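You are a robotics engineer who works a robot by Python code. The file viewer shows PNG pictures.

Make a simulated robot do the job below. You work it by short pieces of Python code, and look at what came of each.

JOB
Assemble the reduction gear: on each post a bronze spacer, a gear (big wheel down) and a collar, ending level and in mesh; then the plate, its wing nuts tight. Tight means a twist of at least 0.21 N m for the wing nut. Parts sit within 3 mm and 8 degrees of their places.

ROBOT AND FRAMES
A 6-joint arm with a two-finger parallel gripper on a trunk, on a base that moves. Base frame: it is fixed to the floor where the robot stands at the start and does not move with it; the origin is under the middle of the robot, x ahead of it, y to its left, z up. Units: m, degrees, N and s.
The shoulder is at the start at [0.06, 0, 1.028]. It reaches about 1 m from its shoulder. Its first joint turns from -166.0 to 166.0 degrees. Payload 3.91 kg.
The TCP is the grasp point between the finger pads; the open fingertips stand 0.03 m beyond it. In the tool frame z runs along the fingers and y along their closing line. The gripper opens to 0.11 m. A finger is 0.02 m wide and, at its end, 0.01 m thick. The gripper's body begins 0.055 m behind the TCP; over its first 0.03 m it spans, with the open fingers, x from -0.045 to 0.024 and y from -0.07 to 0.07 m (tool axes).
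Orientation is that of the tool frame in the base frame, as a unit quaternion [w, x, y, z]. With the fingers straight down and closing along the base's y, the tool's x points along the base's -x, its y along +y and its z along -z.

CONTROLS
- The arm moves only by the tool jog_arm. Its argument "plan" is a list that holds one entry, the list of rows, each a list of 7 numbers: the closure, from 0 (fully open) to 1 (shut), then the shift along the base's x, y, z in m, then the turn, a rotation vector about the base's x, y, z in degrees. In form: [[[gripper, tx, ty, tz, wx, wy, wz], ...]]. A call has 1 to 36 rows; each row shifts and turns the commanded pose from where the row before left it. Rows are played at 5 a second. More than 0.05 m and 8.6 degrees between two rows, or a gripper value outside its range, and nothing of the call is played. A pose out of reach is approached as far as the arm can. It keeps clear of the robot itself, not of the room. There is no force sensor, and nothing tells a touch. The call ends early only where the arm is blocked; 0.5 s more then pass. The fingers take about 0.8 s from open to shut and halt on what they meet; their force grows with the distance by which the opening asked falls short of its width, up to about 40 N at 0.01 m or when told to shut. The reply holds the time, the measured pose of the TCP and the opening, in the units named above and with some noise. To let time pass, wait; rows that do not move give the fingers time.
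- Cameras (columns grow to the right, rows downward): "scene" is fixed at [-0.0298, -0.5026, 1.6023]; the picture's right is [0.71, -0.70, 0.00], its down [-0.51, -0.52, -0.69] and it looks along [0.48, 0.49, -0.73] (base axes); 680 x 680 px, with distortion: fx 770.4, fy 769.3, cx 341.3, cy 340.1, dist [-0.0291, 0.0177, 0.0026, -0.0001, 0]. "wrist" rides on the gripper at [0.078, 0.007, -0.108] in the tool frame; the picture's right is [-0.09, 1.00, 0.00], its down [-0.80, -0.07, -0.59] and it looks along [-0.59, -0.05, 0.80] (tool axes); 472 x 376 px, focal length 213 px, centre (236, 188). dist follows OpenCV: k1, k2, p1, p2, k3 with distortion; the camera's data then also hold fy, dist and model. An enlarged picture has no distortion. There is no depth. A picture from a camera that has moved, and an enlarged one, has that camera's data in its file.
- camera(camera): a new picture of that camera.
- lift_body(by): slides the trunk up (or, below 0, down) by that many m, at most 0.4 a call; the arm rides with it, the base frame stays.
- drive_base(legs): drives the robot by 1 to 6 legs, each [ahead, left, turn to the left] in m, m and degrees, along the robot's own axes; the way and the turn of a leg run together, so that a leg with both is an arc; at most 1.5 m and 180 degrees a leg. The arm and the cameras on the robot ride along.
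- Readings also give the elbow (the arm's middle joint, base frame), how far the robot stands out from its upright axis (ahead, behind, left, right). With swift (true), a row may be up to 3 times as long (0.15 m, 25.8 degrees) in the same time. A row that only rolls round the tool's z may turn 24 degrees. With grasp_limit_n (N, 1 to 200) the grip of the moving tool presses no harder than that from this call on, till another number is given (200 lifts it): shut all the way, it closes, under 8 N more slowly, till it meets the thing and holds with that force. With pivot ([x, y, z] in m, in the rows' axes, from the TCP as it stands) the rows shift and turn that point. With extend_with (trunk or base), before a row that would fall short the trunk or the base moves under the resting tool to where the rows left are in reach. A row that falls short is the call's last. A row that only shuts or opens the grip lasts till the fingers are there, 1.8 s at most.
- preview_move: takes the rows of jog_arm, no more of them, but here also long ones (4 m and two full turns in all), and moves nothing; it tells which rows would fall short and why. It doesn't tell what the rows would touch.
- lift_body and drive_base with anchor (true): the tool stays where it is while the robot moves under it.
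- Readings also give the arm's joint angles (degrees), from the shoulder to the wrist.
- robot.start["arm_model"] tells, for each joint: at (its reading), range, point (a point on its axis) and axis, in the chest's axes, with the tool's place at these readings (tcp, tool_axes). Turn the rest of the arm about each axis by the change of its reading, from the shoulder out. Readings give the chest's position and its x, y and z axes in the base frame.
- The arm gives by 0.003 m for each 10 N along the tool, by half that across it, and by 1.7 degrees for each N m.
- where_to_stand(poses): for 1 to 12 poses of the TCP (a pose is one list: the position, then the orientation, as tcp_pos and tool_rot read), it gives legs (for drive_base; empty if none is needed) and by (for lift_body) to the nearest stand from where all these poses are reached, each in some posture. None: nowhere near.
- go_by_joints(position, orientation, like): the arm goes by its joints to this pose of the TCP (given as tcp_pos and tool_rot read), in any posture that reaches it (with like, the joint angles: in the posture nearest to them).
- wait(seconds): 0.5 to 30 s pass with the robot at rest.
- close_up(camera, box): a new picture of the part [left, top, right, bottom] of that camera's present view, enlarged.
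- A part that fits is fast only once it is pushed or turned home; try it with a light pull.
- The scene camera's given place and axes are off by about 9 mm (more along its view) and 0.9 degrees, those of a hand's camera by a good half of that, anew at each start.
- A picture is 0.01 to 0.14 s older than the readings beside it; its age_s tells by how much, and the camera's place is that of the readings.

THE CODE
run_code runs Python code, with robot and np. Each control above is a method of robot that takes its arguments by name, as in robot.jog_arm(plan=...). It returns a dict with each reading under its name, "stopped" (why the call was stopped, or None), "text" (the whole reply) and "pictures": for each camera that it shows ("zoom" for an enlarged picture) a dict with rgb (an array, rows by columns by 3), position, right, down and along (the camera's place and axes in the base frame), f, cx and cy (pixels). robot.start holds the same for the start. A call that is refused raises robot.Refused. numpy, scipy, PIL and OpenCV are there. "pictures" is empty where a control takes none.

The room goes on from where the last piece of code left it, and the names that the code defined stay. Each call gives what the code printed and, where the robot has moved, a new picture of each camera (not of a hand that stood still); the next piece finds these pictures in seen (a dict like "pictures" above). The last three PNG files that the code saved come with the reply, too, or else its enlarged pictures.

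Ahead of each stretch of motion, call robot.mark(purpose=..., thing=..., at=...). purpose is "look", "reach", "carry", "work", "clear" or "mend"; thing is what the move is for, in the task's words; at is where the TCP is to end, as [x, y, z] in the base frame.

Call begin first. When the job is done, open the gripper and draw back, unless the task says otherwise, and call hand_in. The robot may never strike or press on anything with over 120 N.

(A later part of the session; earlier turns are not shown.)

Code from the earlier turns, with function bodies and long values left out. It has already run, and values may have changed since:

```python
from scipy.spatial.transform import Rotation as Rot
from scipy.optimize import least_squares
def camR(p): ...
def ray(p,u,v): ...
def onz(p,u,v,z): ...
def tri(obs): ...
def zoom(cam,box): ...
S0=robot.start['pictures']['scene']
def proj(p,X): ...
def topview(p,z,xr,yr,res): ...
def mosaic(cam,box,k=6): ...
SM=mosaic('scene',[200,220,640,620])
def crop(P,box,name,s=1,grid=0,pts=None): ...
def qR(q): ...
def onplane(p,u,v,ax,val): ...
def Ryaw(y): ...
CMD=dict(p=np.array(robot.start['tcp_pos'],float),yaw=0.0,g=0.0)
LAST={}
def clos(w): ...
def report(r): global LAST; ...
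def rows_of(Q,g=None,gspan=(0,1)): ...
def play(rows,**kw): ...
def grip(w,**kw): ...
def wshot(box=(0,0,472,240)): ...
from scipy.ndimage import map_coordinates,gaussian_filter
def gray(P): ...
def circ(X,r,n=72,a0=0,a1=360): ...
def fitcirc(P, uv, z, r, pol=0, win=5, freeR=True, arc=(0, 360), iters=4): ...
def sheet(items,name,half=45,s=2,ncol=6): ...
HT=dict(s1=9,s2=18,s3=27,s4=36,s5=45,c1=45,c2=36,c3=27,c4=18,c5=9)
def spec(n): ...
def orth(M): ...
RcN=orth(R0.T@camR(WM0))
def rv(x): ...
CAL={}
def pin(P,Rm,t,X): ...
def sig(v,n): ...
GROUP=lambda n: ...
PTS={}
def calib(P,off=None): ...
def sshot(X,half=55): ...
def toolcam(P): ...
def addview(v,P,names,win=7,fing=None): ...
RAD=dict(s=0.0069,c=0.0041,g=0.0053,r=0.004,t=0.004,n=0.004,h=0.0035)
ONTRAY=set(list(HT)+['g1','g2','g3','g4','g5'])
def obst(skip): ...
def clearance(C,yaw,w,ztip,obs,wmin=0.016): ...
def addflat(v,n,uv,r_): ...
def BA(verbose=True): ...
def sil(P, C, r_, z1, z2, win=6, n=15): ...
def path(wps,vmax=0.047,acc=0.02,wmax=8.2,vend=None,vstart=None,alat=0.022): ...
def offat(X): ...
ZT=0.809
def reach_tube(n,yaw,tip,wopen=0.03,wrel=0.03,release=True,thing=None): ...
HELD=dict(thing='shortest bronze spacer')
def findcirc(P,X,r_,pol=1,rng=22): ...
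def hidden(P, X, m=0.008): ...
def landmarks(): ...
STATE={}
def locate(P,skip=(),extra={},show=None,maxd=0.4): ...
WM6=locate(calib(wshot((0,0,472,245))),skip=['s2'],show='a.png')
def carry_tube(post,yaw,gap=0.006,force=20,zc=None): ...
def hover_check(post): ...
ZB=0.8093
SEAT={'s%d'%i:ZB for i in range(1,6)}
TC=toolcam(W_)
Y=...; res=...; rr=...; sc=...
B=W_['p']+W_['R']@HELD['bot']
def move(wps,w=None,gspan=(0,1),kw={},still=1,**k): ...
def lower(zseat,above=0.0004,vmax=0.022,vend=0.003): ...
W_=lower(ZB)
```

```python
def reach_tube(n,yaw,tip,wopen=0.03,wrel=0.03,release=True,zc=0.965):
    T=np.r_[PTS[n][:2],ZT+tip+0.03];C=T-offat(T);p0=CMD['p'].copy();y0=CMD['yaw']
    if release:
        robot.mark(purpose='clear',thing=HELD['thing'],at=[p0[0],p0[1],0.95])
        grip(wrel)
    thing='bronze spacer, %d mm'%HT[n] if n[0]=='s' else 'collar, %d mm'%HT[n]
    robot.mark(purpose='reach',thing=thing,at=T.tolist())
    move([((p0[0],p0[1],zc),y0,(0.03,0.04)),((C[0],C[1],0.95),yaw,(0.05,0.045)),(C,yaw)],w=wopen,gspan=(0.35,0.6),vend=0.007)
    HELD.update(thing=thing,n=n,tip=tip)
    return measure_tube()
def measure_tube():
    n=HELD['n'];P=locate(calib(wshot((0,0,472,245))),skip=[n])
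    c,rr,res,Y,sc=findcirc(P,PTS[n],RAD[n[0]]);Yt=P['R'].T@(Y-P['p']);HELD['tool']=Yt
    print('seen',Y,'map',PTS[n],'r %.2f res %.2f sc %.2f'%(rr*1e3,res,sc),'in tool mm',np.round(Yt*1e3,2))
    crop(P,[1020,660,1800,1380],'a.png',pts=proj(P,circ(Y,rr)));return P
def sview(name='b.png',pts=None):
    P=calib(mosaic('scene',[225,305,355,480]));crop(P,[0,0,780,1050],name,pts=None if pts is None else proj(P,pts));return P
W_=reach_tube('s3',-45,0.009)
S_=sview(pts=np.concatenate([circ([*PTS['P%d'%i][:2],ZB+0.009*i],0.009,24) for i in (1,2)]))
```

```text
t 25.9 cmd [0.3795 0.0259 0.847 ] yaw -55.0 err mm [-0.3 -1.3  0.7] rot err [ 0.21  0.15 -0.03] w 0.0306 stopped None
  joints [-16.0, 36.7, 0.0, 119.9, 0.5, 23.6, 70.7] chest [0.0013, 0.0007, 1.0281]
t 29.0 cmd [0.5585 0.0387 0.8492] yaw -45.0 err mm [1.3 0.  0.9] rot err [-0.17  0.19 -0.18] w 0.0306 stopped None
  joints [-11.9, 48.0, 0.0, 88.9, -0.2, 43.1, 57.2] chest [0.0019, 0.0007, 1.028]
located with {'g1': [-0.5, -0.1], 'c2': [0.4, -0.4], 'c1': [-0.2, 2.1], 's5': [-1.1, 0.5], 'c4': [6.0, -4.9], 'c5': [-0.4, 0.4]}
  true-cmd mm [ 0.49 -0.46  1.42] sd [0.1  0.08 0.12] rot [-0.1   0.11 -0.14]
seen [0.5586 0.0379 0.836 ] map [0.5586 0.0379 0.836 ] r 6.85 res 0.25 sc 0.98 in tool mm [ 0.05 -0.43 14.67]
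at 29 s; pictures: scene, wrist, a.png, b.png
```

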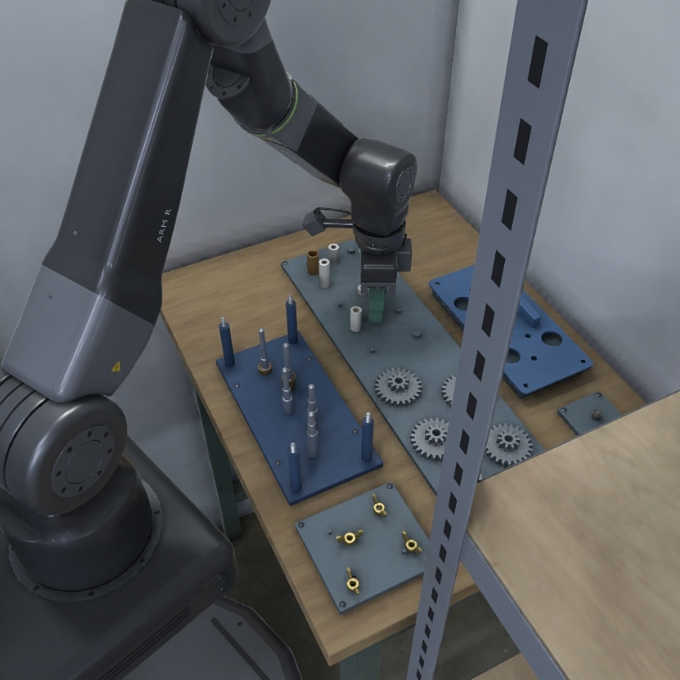

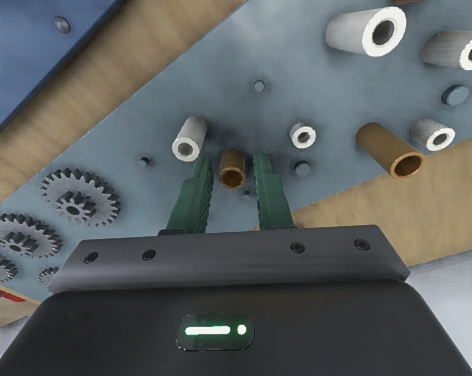

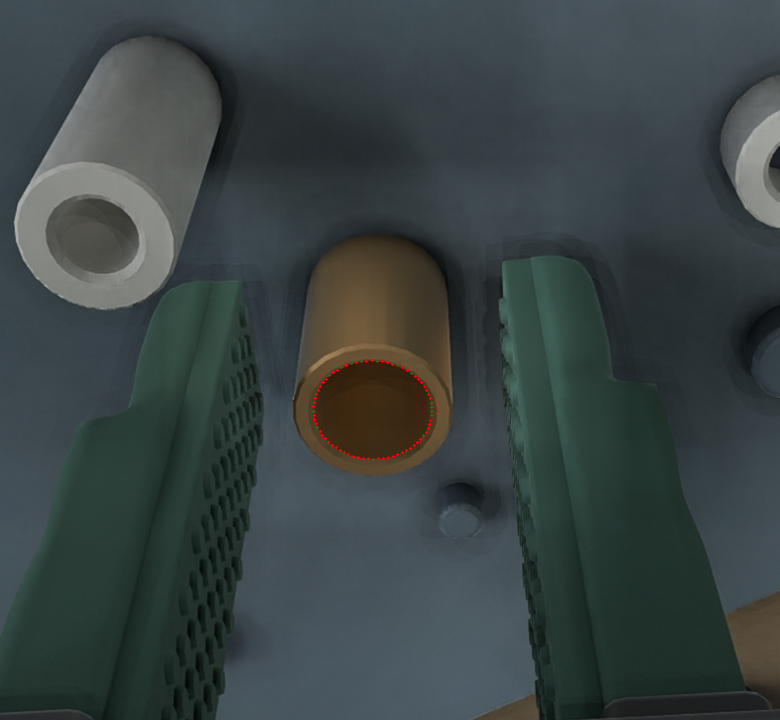

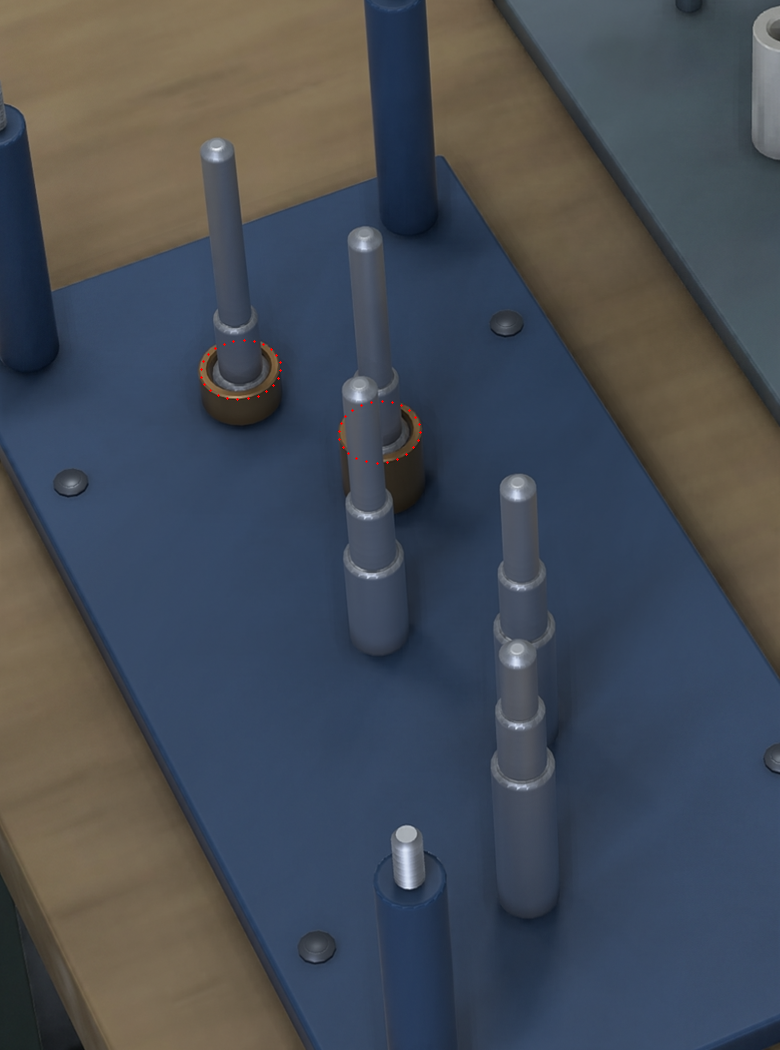

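```python
for n in ['c4','s5']:
    c,rr,res,Y,sc=findcirc(W_,PTS[n],RAD[n[0]]);print(n,Y,PTS[n],rr,res);PTS[n]=Y
W_=carry_tube('P3',-50)
```

```text
c4 [0.6462 0.1448 0.827 ] [0.6461 0.1454 0.827 ] 0.004049024011141037 0.012804756171613819
s5 [0.6213 0.1183 0.854 ] [0.6213 0.1182 0.854 ] 0.006842569961202869 0.22486055602673582
t 30.4 cmd [0.5585 0.0387 0.8492] yaw -45.0 err mm [ 1.1 -0.1  1.1] rot err [ 0.21 -0.09 -0.18] w 0.0175 stopped None
  joints [-11.7, 47.9, 0.0, 89.0, 0.2, 42.8, 56.8] chest [0.0019, 0.0007, 1.028]
t 34.0 cmd [ 0.3502 -0.0053  0.9382] yaw -50.0 err mm [ 1.4 -0.4 -1.4] rot err [-0.06  0.15  0.31] w 0.0175 stopped None
  joints [-11.8, 18.8, 0.0, 121.3, 0.0, 40.1, 61.4] chest [0.0003, -0.0, 1.0273]
located with {'c2': [0.1, -0.2], 'c5': [0.2, -0.1], 'r1': [1.4, 0.0], 'r2': [0.7, 0.7], 'n1': [-0.5, -1.0], 'B': [-0.5, 0.2], 'D': [-0.5, 0.2]}
  true-cmd mm [ 0.81 -0.53  0.21] sd [0.14 0.16 0.14] rot [-0.04  0.07  0.31]
in hand now [-0.21 -0.08 14.67] was [ 0.05 -0.43 14.67] res 0.27 sc 0.72
post - part bottom mm [-0.46  0.55 -5.21]
at 34 s; pictures: scene, wrist, a.png
```

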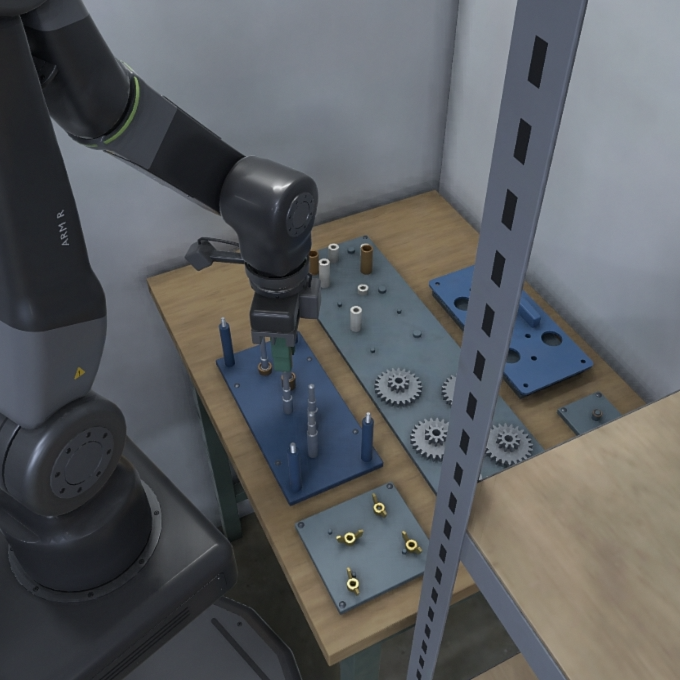

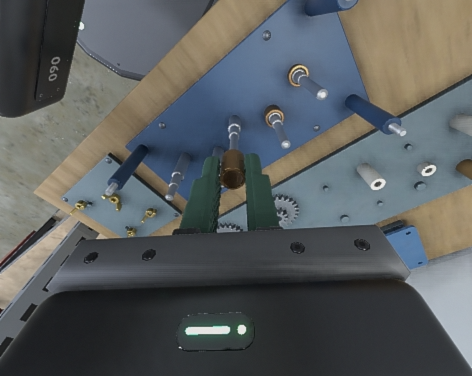

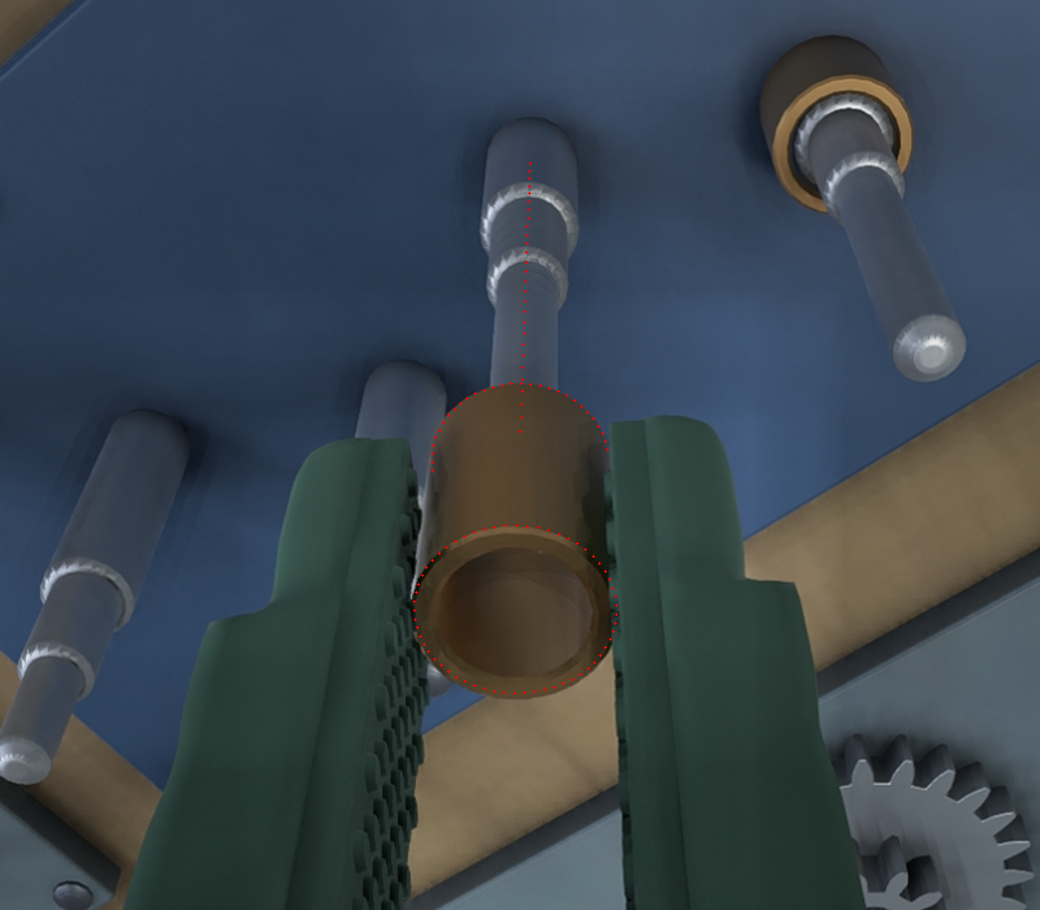

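```python
WP3=W_
WP3b=calib(wshot((0,200,120,376)));WP3b.update({k:WP3[k] for k in ['position','right','down','along','R','p']})
W_=lower(ZB)
crop(WP3b,[0,0,720,1056],'b.png',grid=100)
```

```text
t 36.1 cmd [ 0.3498 -0.0047  0.8512] yaw -50.0 err mm [ 1.  -1.7 -0.6] rot err [-0.06  0.15  0.31] w 0.0175 stopped None
  joints [-11.8, 34.6, 0.0, 124.7, 0.2, 20.8, 61.3] chest [0.0005, 0.0002, 1.0273]
at 36 s; pictures: scene, wrist, a.png, b.png
```

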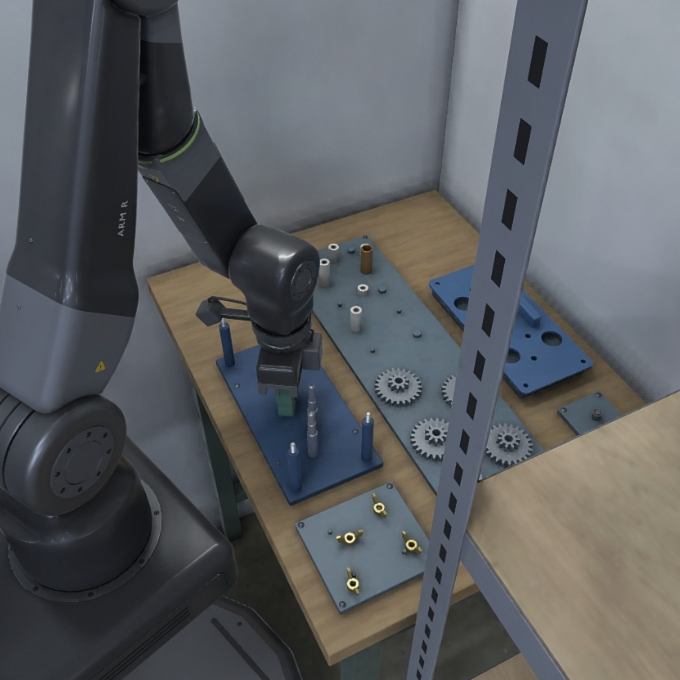

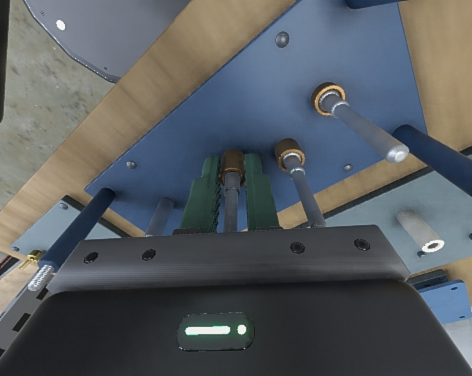

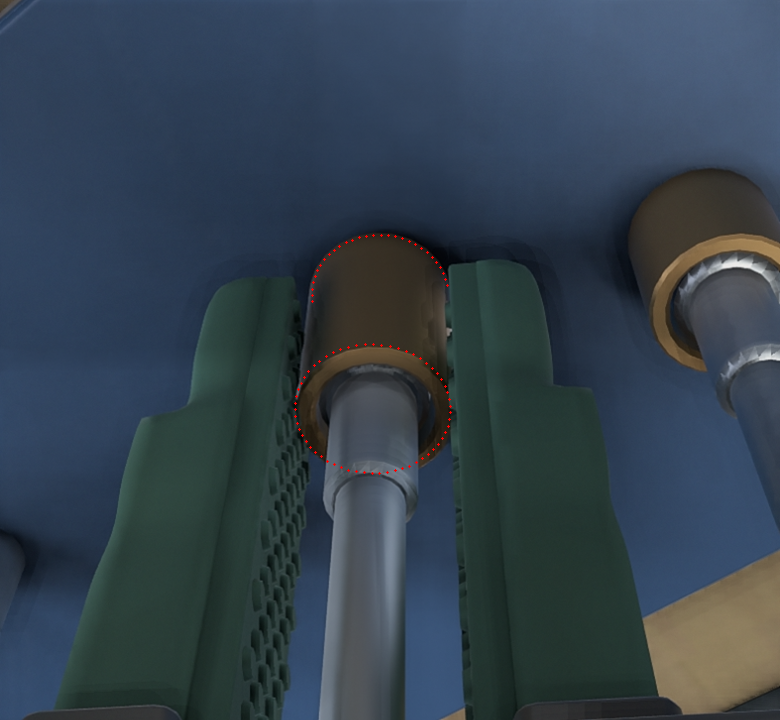

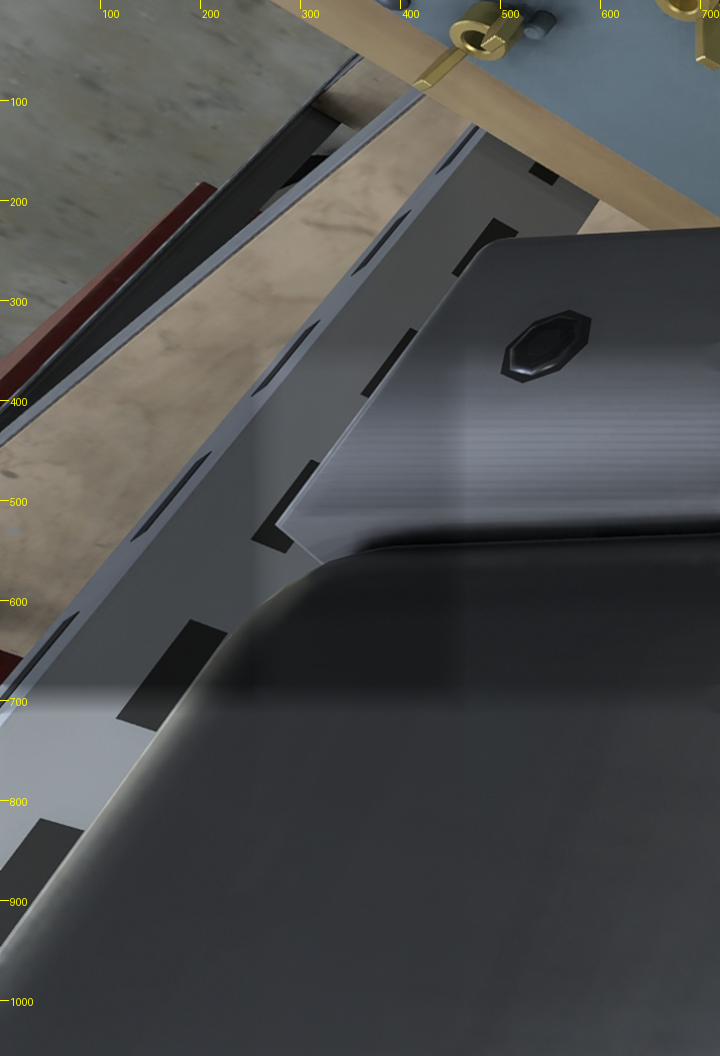

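```python
SC=dict(S0);SC.update({k:SM[k] for k in ['position','right','down','along']})
def hint(a,b):
    (o1,d1),(o2,d2)=a,b;t=np.linalg.solve(np.c_[d1[:2],-d2[:2]],o2[:2]-o1[:2]);return o1[:2]+t[0]*d1[:2]
for a in [(483,130),(0,725)]:
    for b in [(517,0),(408,680)]: print(hint(ray(WP3b,*a),ray(SC,*b)))
W_=reach_tube('s4',-75,0.018,wopen=0.028,wrel=0.028)
S_=sview(pts=np.concatenate([circ([*PTS['P%d'%i][:2],ZB+0.009*i],0.009,24) for i in (1,2,3)]))
```

```text
[ 0.2372 -0.3258]
[ 0.2367 -0.329 ]
[ 0.2377 -0.3254]
[ 0.2372 -0.3287]
t 36.8 cmd [ 0.3498 -0.0047  0.8512] yaw -50.0 err mm [ 1.5 -0.8 -1.8] rot err [ 0.05  0.1  -0.16] w 0.0282 stopped None
  joints [-11.8, 34.7, 0.0, 124.6, 0.2, 20.8, 61.8] chest [0.0006, -0.0, 1.0273]
t 41.1 cmd [0.5609 0.1753 0.8585] yaw -75.0 err mm [ 0.3 -0.3 -0.4] rot err [ 0.    0.   -0.14] w 0.0282 stopped None
  joints [-26.3, 49.6, 0.0, 83.1, 0.0, 47.2, 101.4] chest [0.0014, 0.0005, 1.0278]
located with {'c4': [-0.0, 0.2]}
  true-cmd mm [ 0.35 -0.88  0.02] sd [0.43 0.51 0.61] rot [-0.15 -0.03 -0.09]
seen [0.561  0.1746 0.845 ] map [0.5609 0.1743 0.845 ] r 6.83 res 0.22 sc 0.97 in tool mm [ 0.21 -0.17 13.51]
at 41 s; pictures: scene, wrist, a.png, b.png
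```

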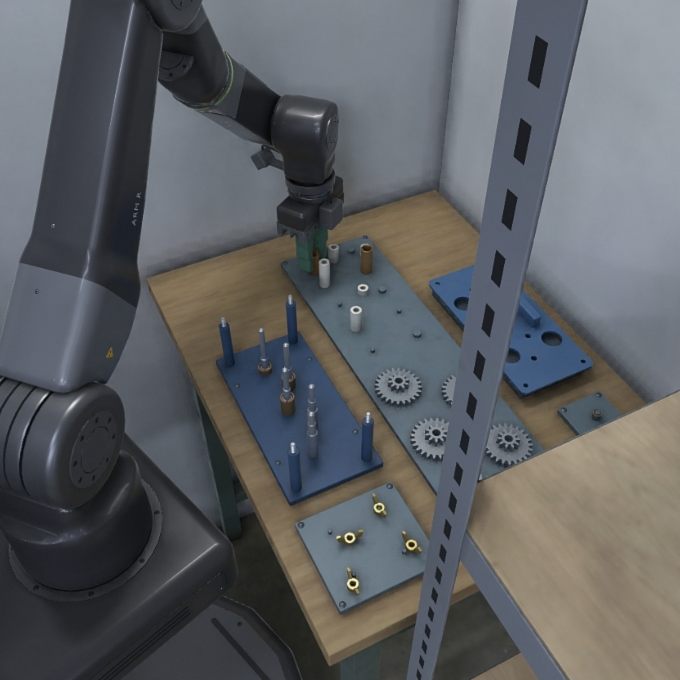

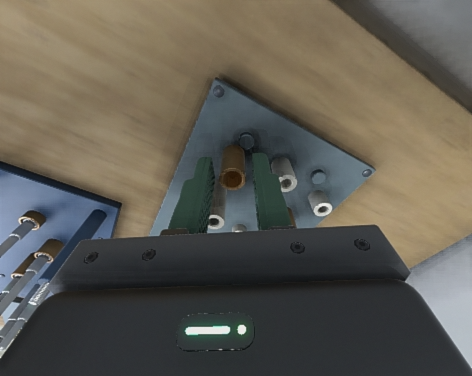

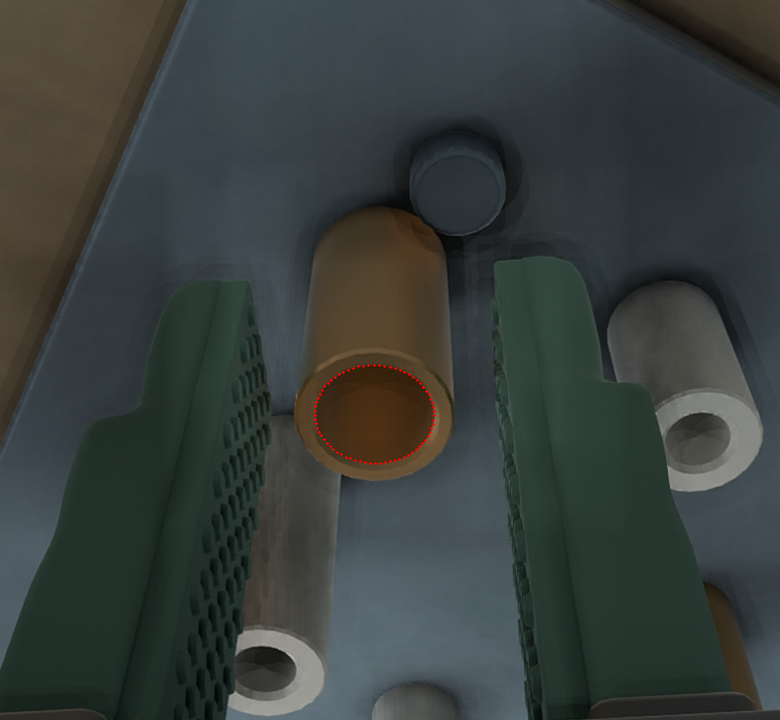

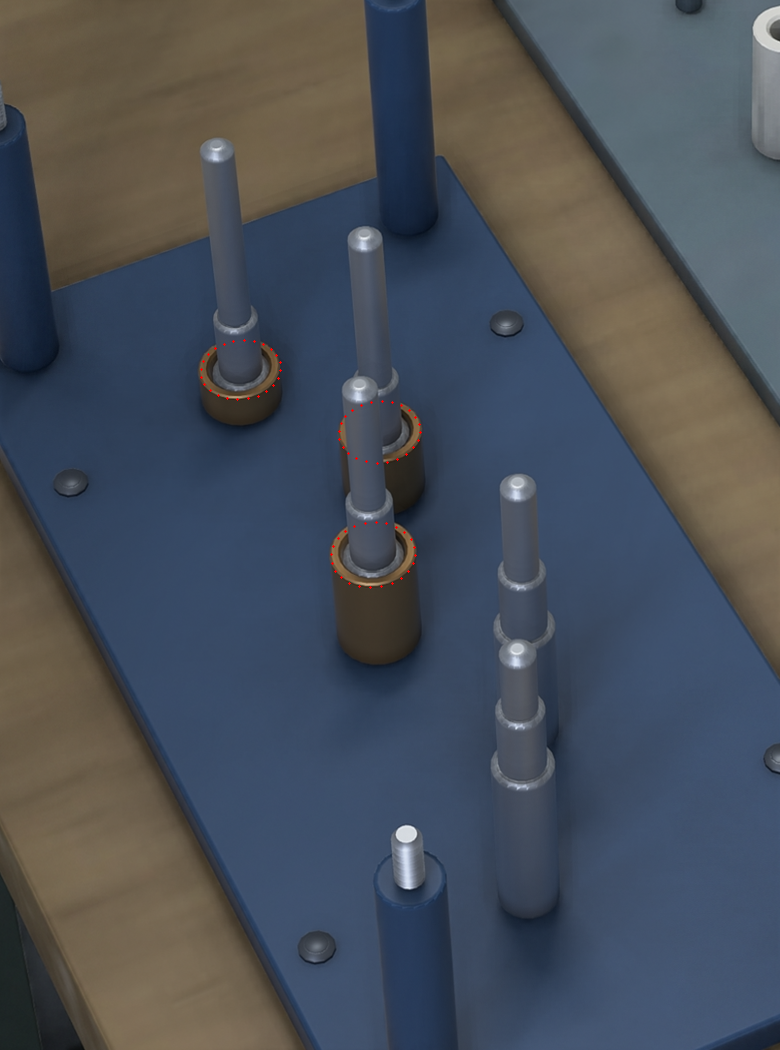

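```python
W_=carry_tube('P4',-55)
```

```text
t 42.1 cmd [0.5609 0.1753 0.8585] yaw -75.0 err mm [ 1.6 -1.2  0.5] rot err [-0.11  0.23 -0.05] w 0.0176 stopped None
  joints [-26.2, 49.6, 0.0, 82.9, -0.1, 47.6, 101.4] chest [0.0013, 0.0005, 1.0278]
t 45.9 cmd [ 0.3557 -0.0475  0.946 ] yaw -55.0 err mm [ 0.7 -2.   0.2] rot err [ 0.    0.26 -0.28] w 0.0174 stopped None
  joints [-3.0, 18.4, 0.0, 119.5, -0.1, 42.1, 58.4] chest [0.0015, -0.0004, 1.0284]
located with {'g1': [0.1, -0.4], 'c2': [0.7, -0.0], 'r2': [1.3, 0.6], 'r4': [-1.0, 0.8], 'B': [-0.6, 0.6], 'D': [-0.5, -0.4]}
  true-cmd mm [-0.28 -2.44  0.31] sd [0.18 0.21 0.15] rot [-0.19  0.16 -0.31]
in hand now [ 0.65  0.03 13.51] was [ 0.21 -0.17 13.51] res 0.22 sc 0.60
post - part bottom mm [ 0.71  2.61 -5.31]
at 46 s; pictures: scene, wrist, a.png
```

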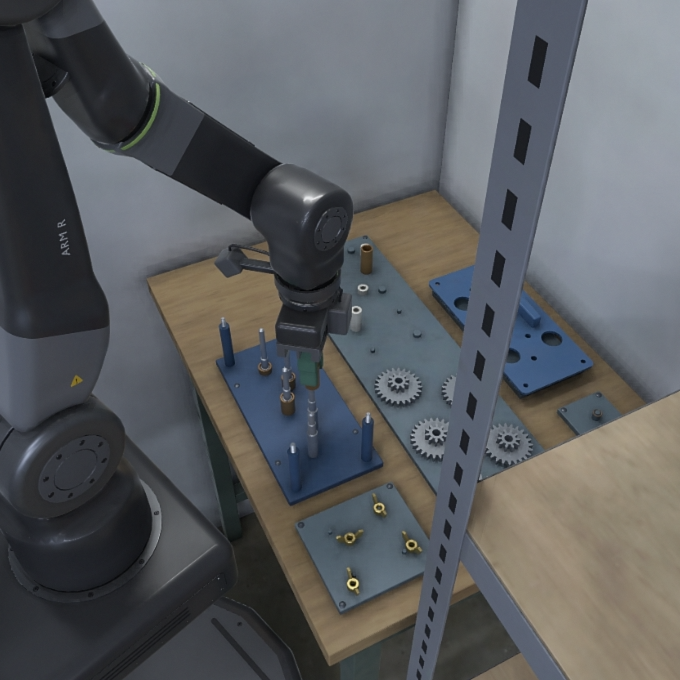

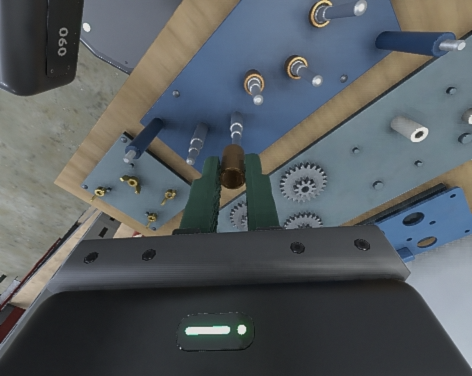

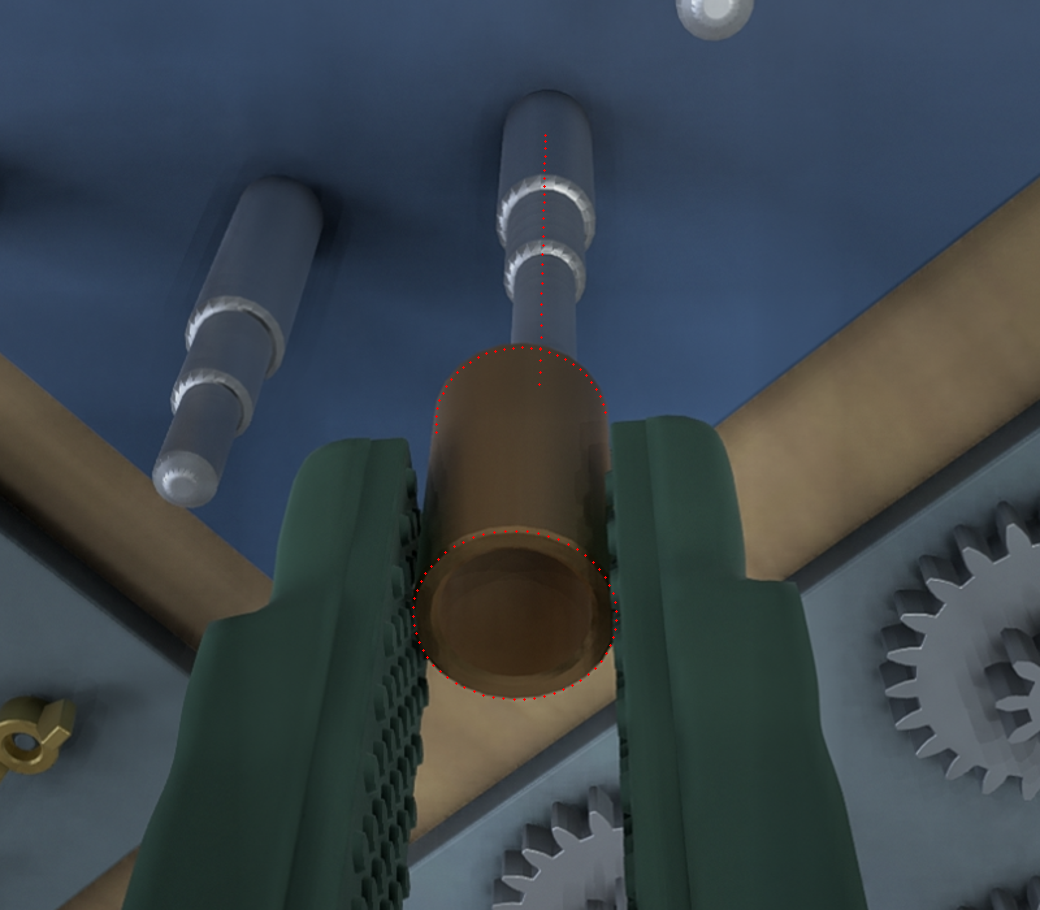

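```python
HELD['tool'][0]=HELD['bot'][0]=0.0005
B=W_['p']+W_['R']@HELD['bot'];HELD['d']=PTS['P4']-B;HELD['B']=B
d=HELD['d'];C=CMD['p']+[d[0],d[1],0.851-B[2]];y=CMD['yaw']
move([((C[0],C[1],CMD['p'][2]-0.004),y,0.003),(C,y)],vmax=0.02,acc=0.012,vend=0.005)
W_=hover_check('P4')
```

```text
t 47.3 cmd [ 0.3566 -0.0451  0.9002] yaw -55.0 err mm [ 1.1 -1.6 -0.8] rot err [-0.15  0.21  0.08] w 0.0174 stopped None
  joints [-3.8, 26.1, 0.0, 121.6, -0.2, 32.4, 58.8] chest [0.0016, -0.0005, 1.0284]
located with {'g1': [0.1, -0.2], 'c2': [0.1, 0.1], 'r2': [1.3, 1.1], 'r4': [-0.7, 1.0], 'n2': [-1.4, 0.4], 'D': [0.2, -1.0]}
  true-cmd mm [ 1.44 -0.71  0.02] sd [0.17 0.21 0.16] rot [-0.18  0.25  0.21]
in hand now [ 0.56  0.   13.51] was [ 0.5  -0.17 13.51] res 0.25 sc 0.68
post - part bottom mm [-1.64 -1.75 40.82]
at 47 s; pictures: scene, wrist, a.png
```

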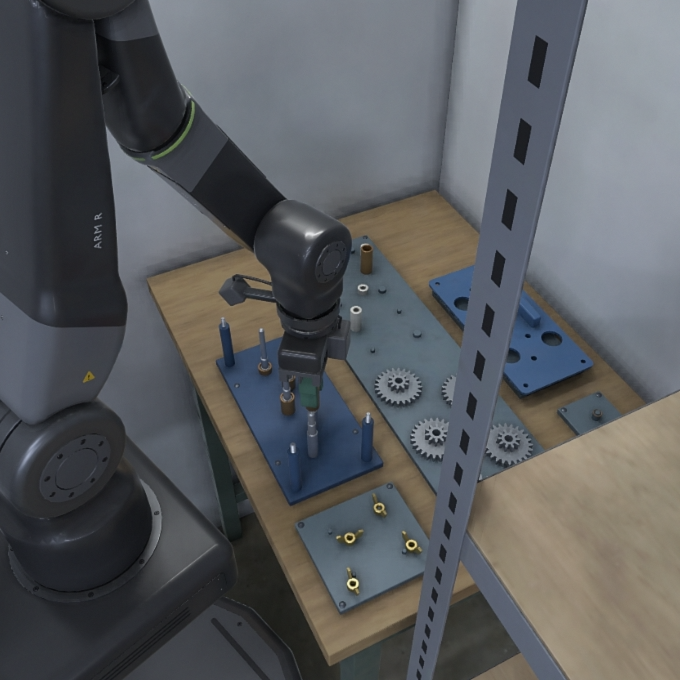

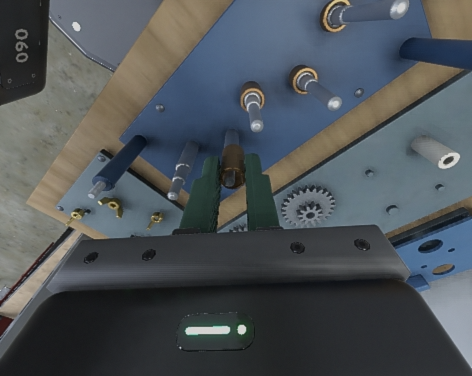

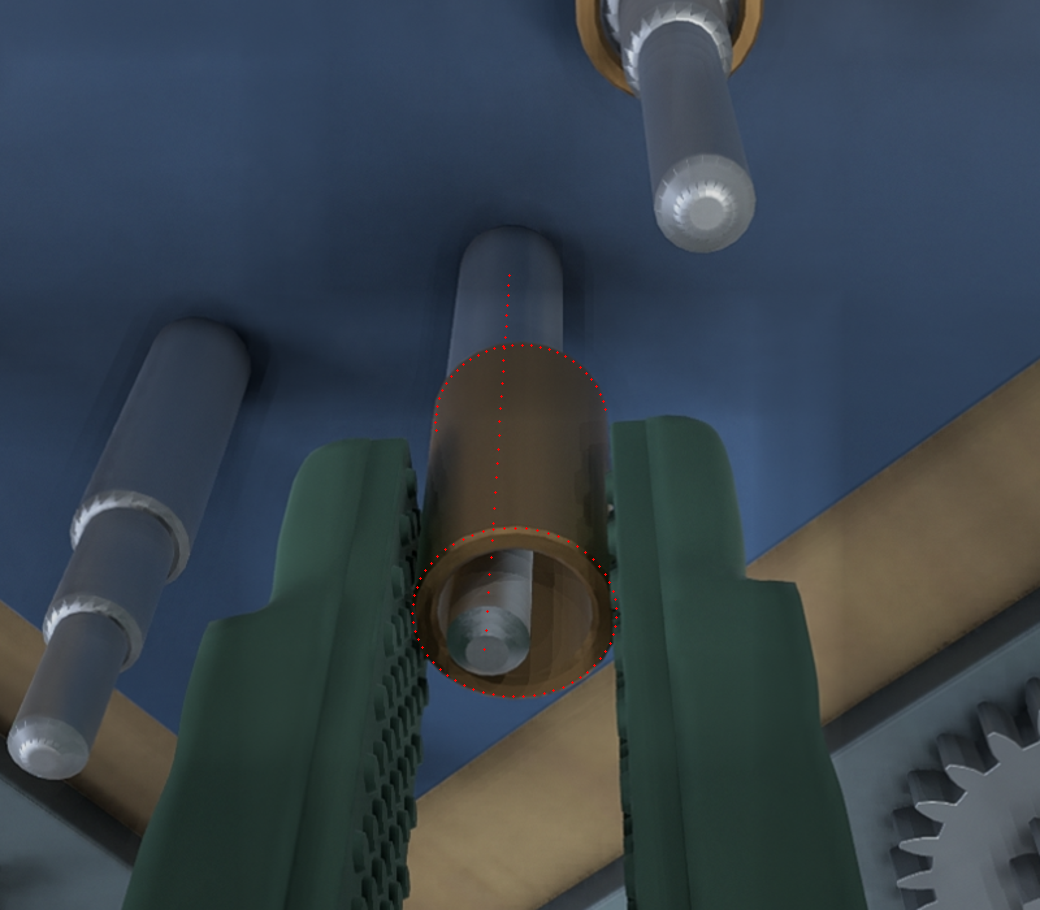

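```python
for i in range(2):
    r=robot.wait(seconds=0.5);report(r);print(r['chest axes'],r['robot x, y, heading'])
    P=locate(calib(wshot((0,0,472,245))))
    print(np.round((PTS['P4']-P['p']-P['R']@HELD['bot'])*1e3,2))
```

```text
t 47.8 cmd [ 0.3566 -0.0451  0.9002] yaw -55.0 err mm [ 1.1 -1.6 -0.8] rot err [-0.15  0.21  0.08] w 0.0174 stopped None
  joints [-3.8, 26.1, 0.0, 121.6, -0.2, 32.5, 58.8] chest [0.0016, -0.0005, 1.0284]
[[1.0, 0.0, -0.0005], [0.0, 1.0, 0.0001], [0.0005, -0.0001, 1.0]] [0.0007, 0.0019, -0.3]
located with {'g1': [0.0, -0.0], 'c2': [-0.0, -0.0], 'r2': [1.1, 1.2], 'D': [-0.2, -0.3]}
  true-cmd mm [ 1.5  -0.75 -0.12] sd [0.18 0.24 0.17] rot [-0.16  0.25  0.2 ]
[-1.69 -1.72 40.96]
t 48.3 cmd [ 0.3566 -0.0451  0.9002] yaw -55.0 err mm [ 1.2 -1.6 -0.8] rot err [-0.15  0.21  0.08] w 0.0174 stopped None
  joints [-3.8, 26.1, 0.0, 121.6, -0.2, 32.5, 58.8] chest [0.0016, -0.0005, 1.0284]
[[1.0, 0.0, -0.0005], [0.0, 1.0, 0.0001], [0.0005, -0.0001, 1.0]] [0.0007, 0.0019, -0.3]
located with {'g1': [0.0, -0.1], 'c2': [0.1, 0.1], 'r2': [1.0, 1.2], 'n2': [-1.3, 0.9], 'D': [0.1, -0.6]}
  true-cmd mm [ 1.56 -0.71 -0.03] sd [0.17 0.21 0.15] rot [-0.19  0.28  0.19]
[-1.72 -1.74 40.87]
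at 48 s; pictures: scene, wrist, 611_zoom.png, 612_zoom.png, 613_zoom.png
```

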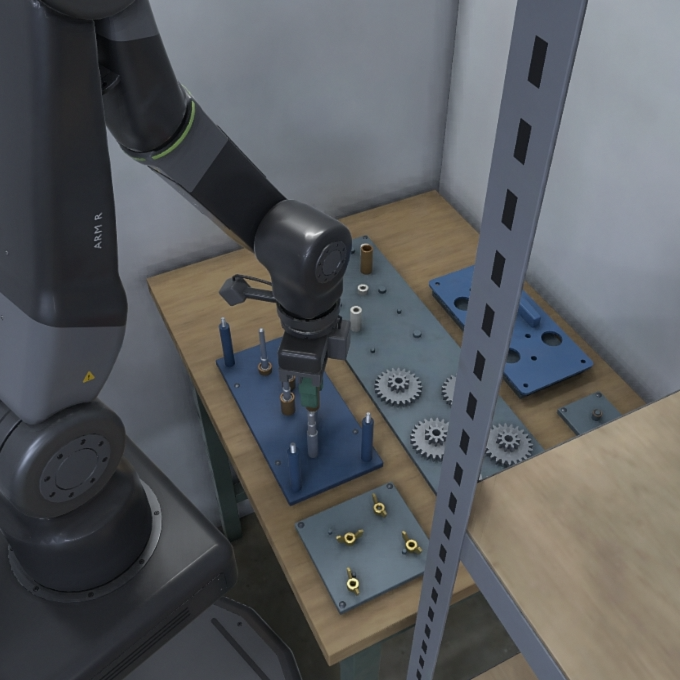

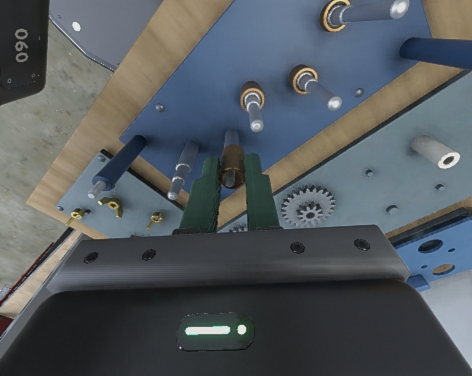

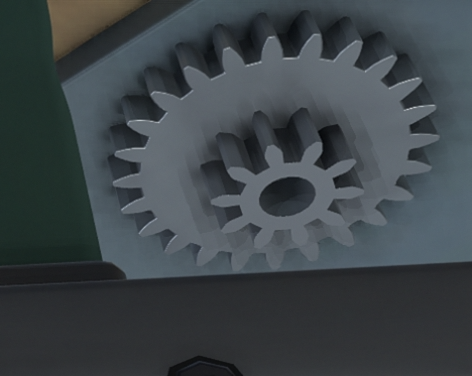

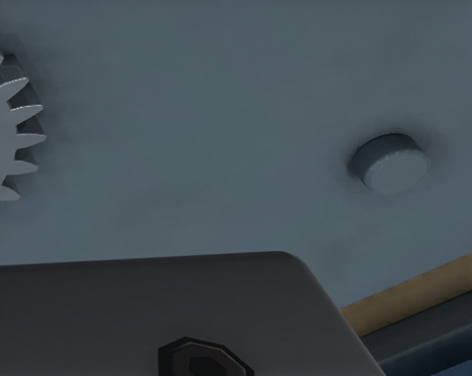

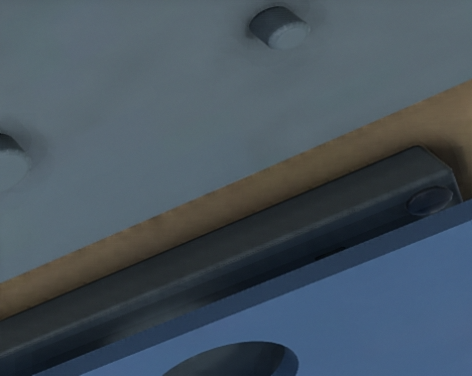

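```python
HELD['d']=np.array([-0.0011,-0.0015,0]);HELD['B']=P['p']+P['R']@HELD['bot']
def lower(zseat,above=0.0004,vmax=0.02,vend=0.003,dz=0.004,loc=True):
    d=HELD['d'];C=CMD['p']+[d[0],d[1],zseat+above-HELD['B'][2]];y=CMD['yaw']
    move([((C[0],C[1],CMD['p'][2]-dz),y,dz*0.75),(C,y)],vmax=vmax,acc=0.012,vend=vend,vstart=0.004)
    P=locate(calib(wshot((0,0,472,245))));TC=toolcam(P)
    B=P['p']+P['R']@HELD['bot'];print('bottom',B,'over seat mm %.2f'%((B[2]-zseat)*1e3))
    ro=0.009 if HELD['n'][0]=='s' else 0.008;top=HELD['tool']*[1,0,1]
    crop(P,[1020,660,1800,1380],'a.png',pts=np.concatenate([proj(TC,circ(top,ro,60)),proj(TC,circ(HELD['bot'],ro,30,-90,90))]));return P
W_=lower(ZB);print((PTS['P4']-W_['p']-W_['R']@HELD['bot'])*1e3)
```

```text
t 50.0 cmd [ 0.3555 -0.0466  0.8592] yaw -55.0 err mm [-0.2 -1.5  0.7] rot err [-0.15  0.21  0.08] w 0.0174 stopped None
  joints [-3.5, 33.4, 0.0, 123.0, -0.2, 23.8, 58.5] chest [0.0015, -0.0003, 1.0285]
located with {'r2': [0.5, 0.0], 'n2': [0.1, 0.2]}
  true-cmd mm [ 1.03 -1.05  1.15] sd [0.26 0.22 0.25] rot [-0.03  0.17  0.22]
bottom [ 0.3561 -0.0473  0.8109] over seat mm 1.58
[-0.194  -0.0362 80.6527]
at 50 s; pictures: scene, wrist, a.png
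```

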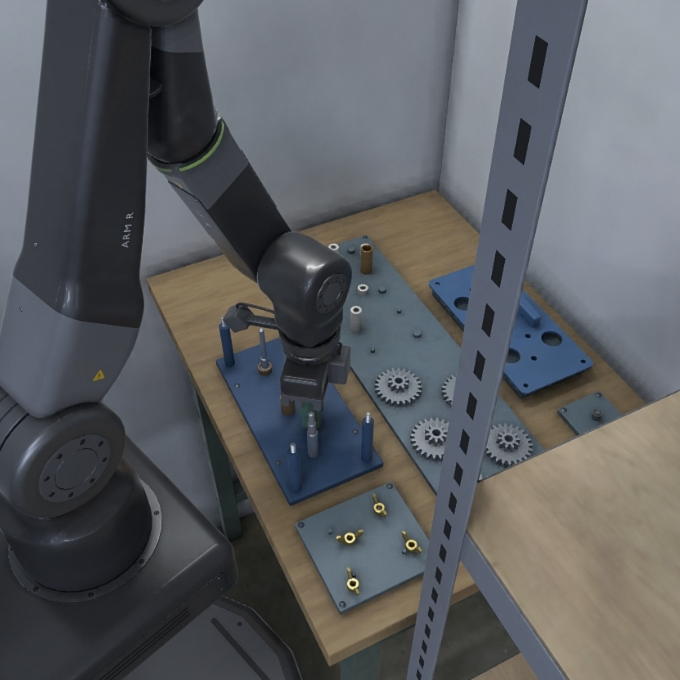

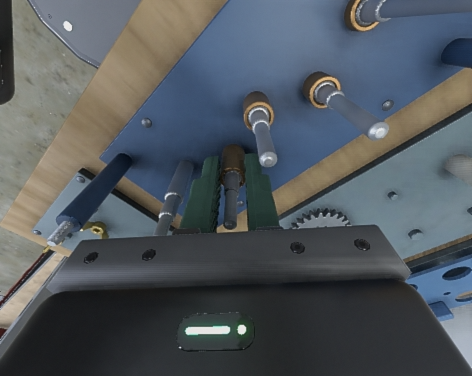

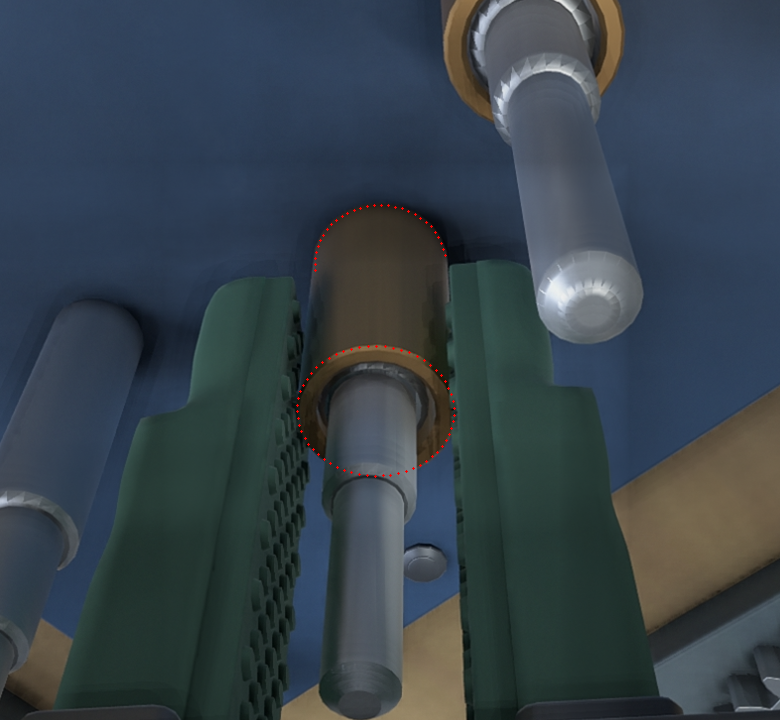

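```python
def offat(X): return np.array([0.0005,-0.0008,0.0003])
WP4=P
W_=reach_tube('s5',-55,0.025,wopen=0.03,wrel=0.03)
S_=sview(pts=np.concatenate([circ([*PTS['P%d'%i][:2],ZB+0.009*i],0.009,24) for i in (1,2,3,4)]))
```

```text
t 50.9 cmd [ 0.3555 -0.0466  0.8592] yaw -55.0 err mm [ 1.4 -1.8 -0.5] rot err [-0.15  0.21  0.08] w 0.0303 stopped None
  joints [-3.5, 33.5, 0.0, 123.1, -0.2, 23.6, 58.5] chest [0.0018, -0.0004, 1.0283]
t 55.4 cmd [0.6208 0.1191 0.8637] yaw -55.0 err mm [ 0.8 -1.4 -0.5] rot err [-0.15  0.21  0.08] w 0.0303 stopped None
  joints [-18.3, 53.0, 0.0, 74.2, -0.1, 52.9, 73.2] chest [0.001, 0.0011, 1.0279]
located with {'c2': [-0.3, -0.2], 'c3': [-0.4, 0.6], 'c1': [0.6, -0.6], 'c5': [0.2, 0.2]}
  true-cmd mm [ 0.79 -1.86 -0.57] sd [0.09 0.13 0.24] rot [-0.14  0.33  0.18]
seen [0.6212 0.1183 0.854 ] map [0.6213 0.1183 0.854 ] r 6.82 res 0.21 sc 0.91 in tool mm [1.1  0.3  9.13]
at 55 s; pictures: scene, wrist, a.png, b.png
```

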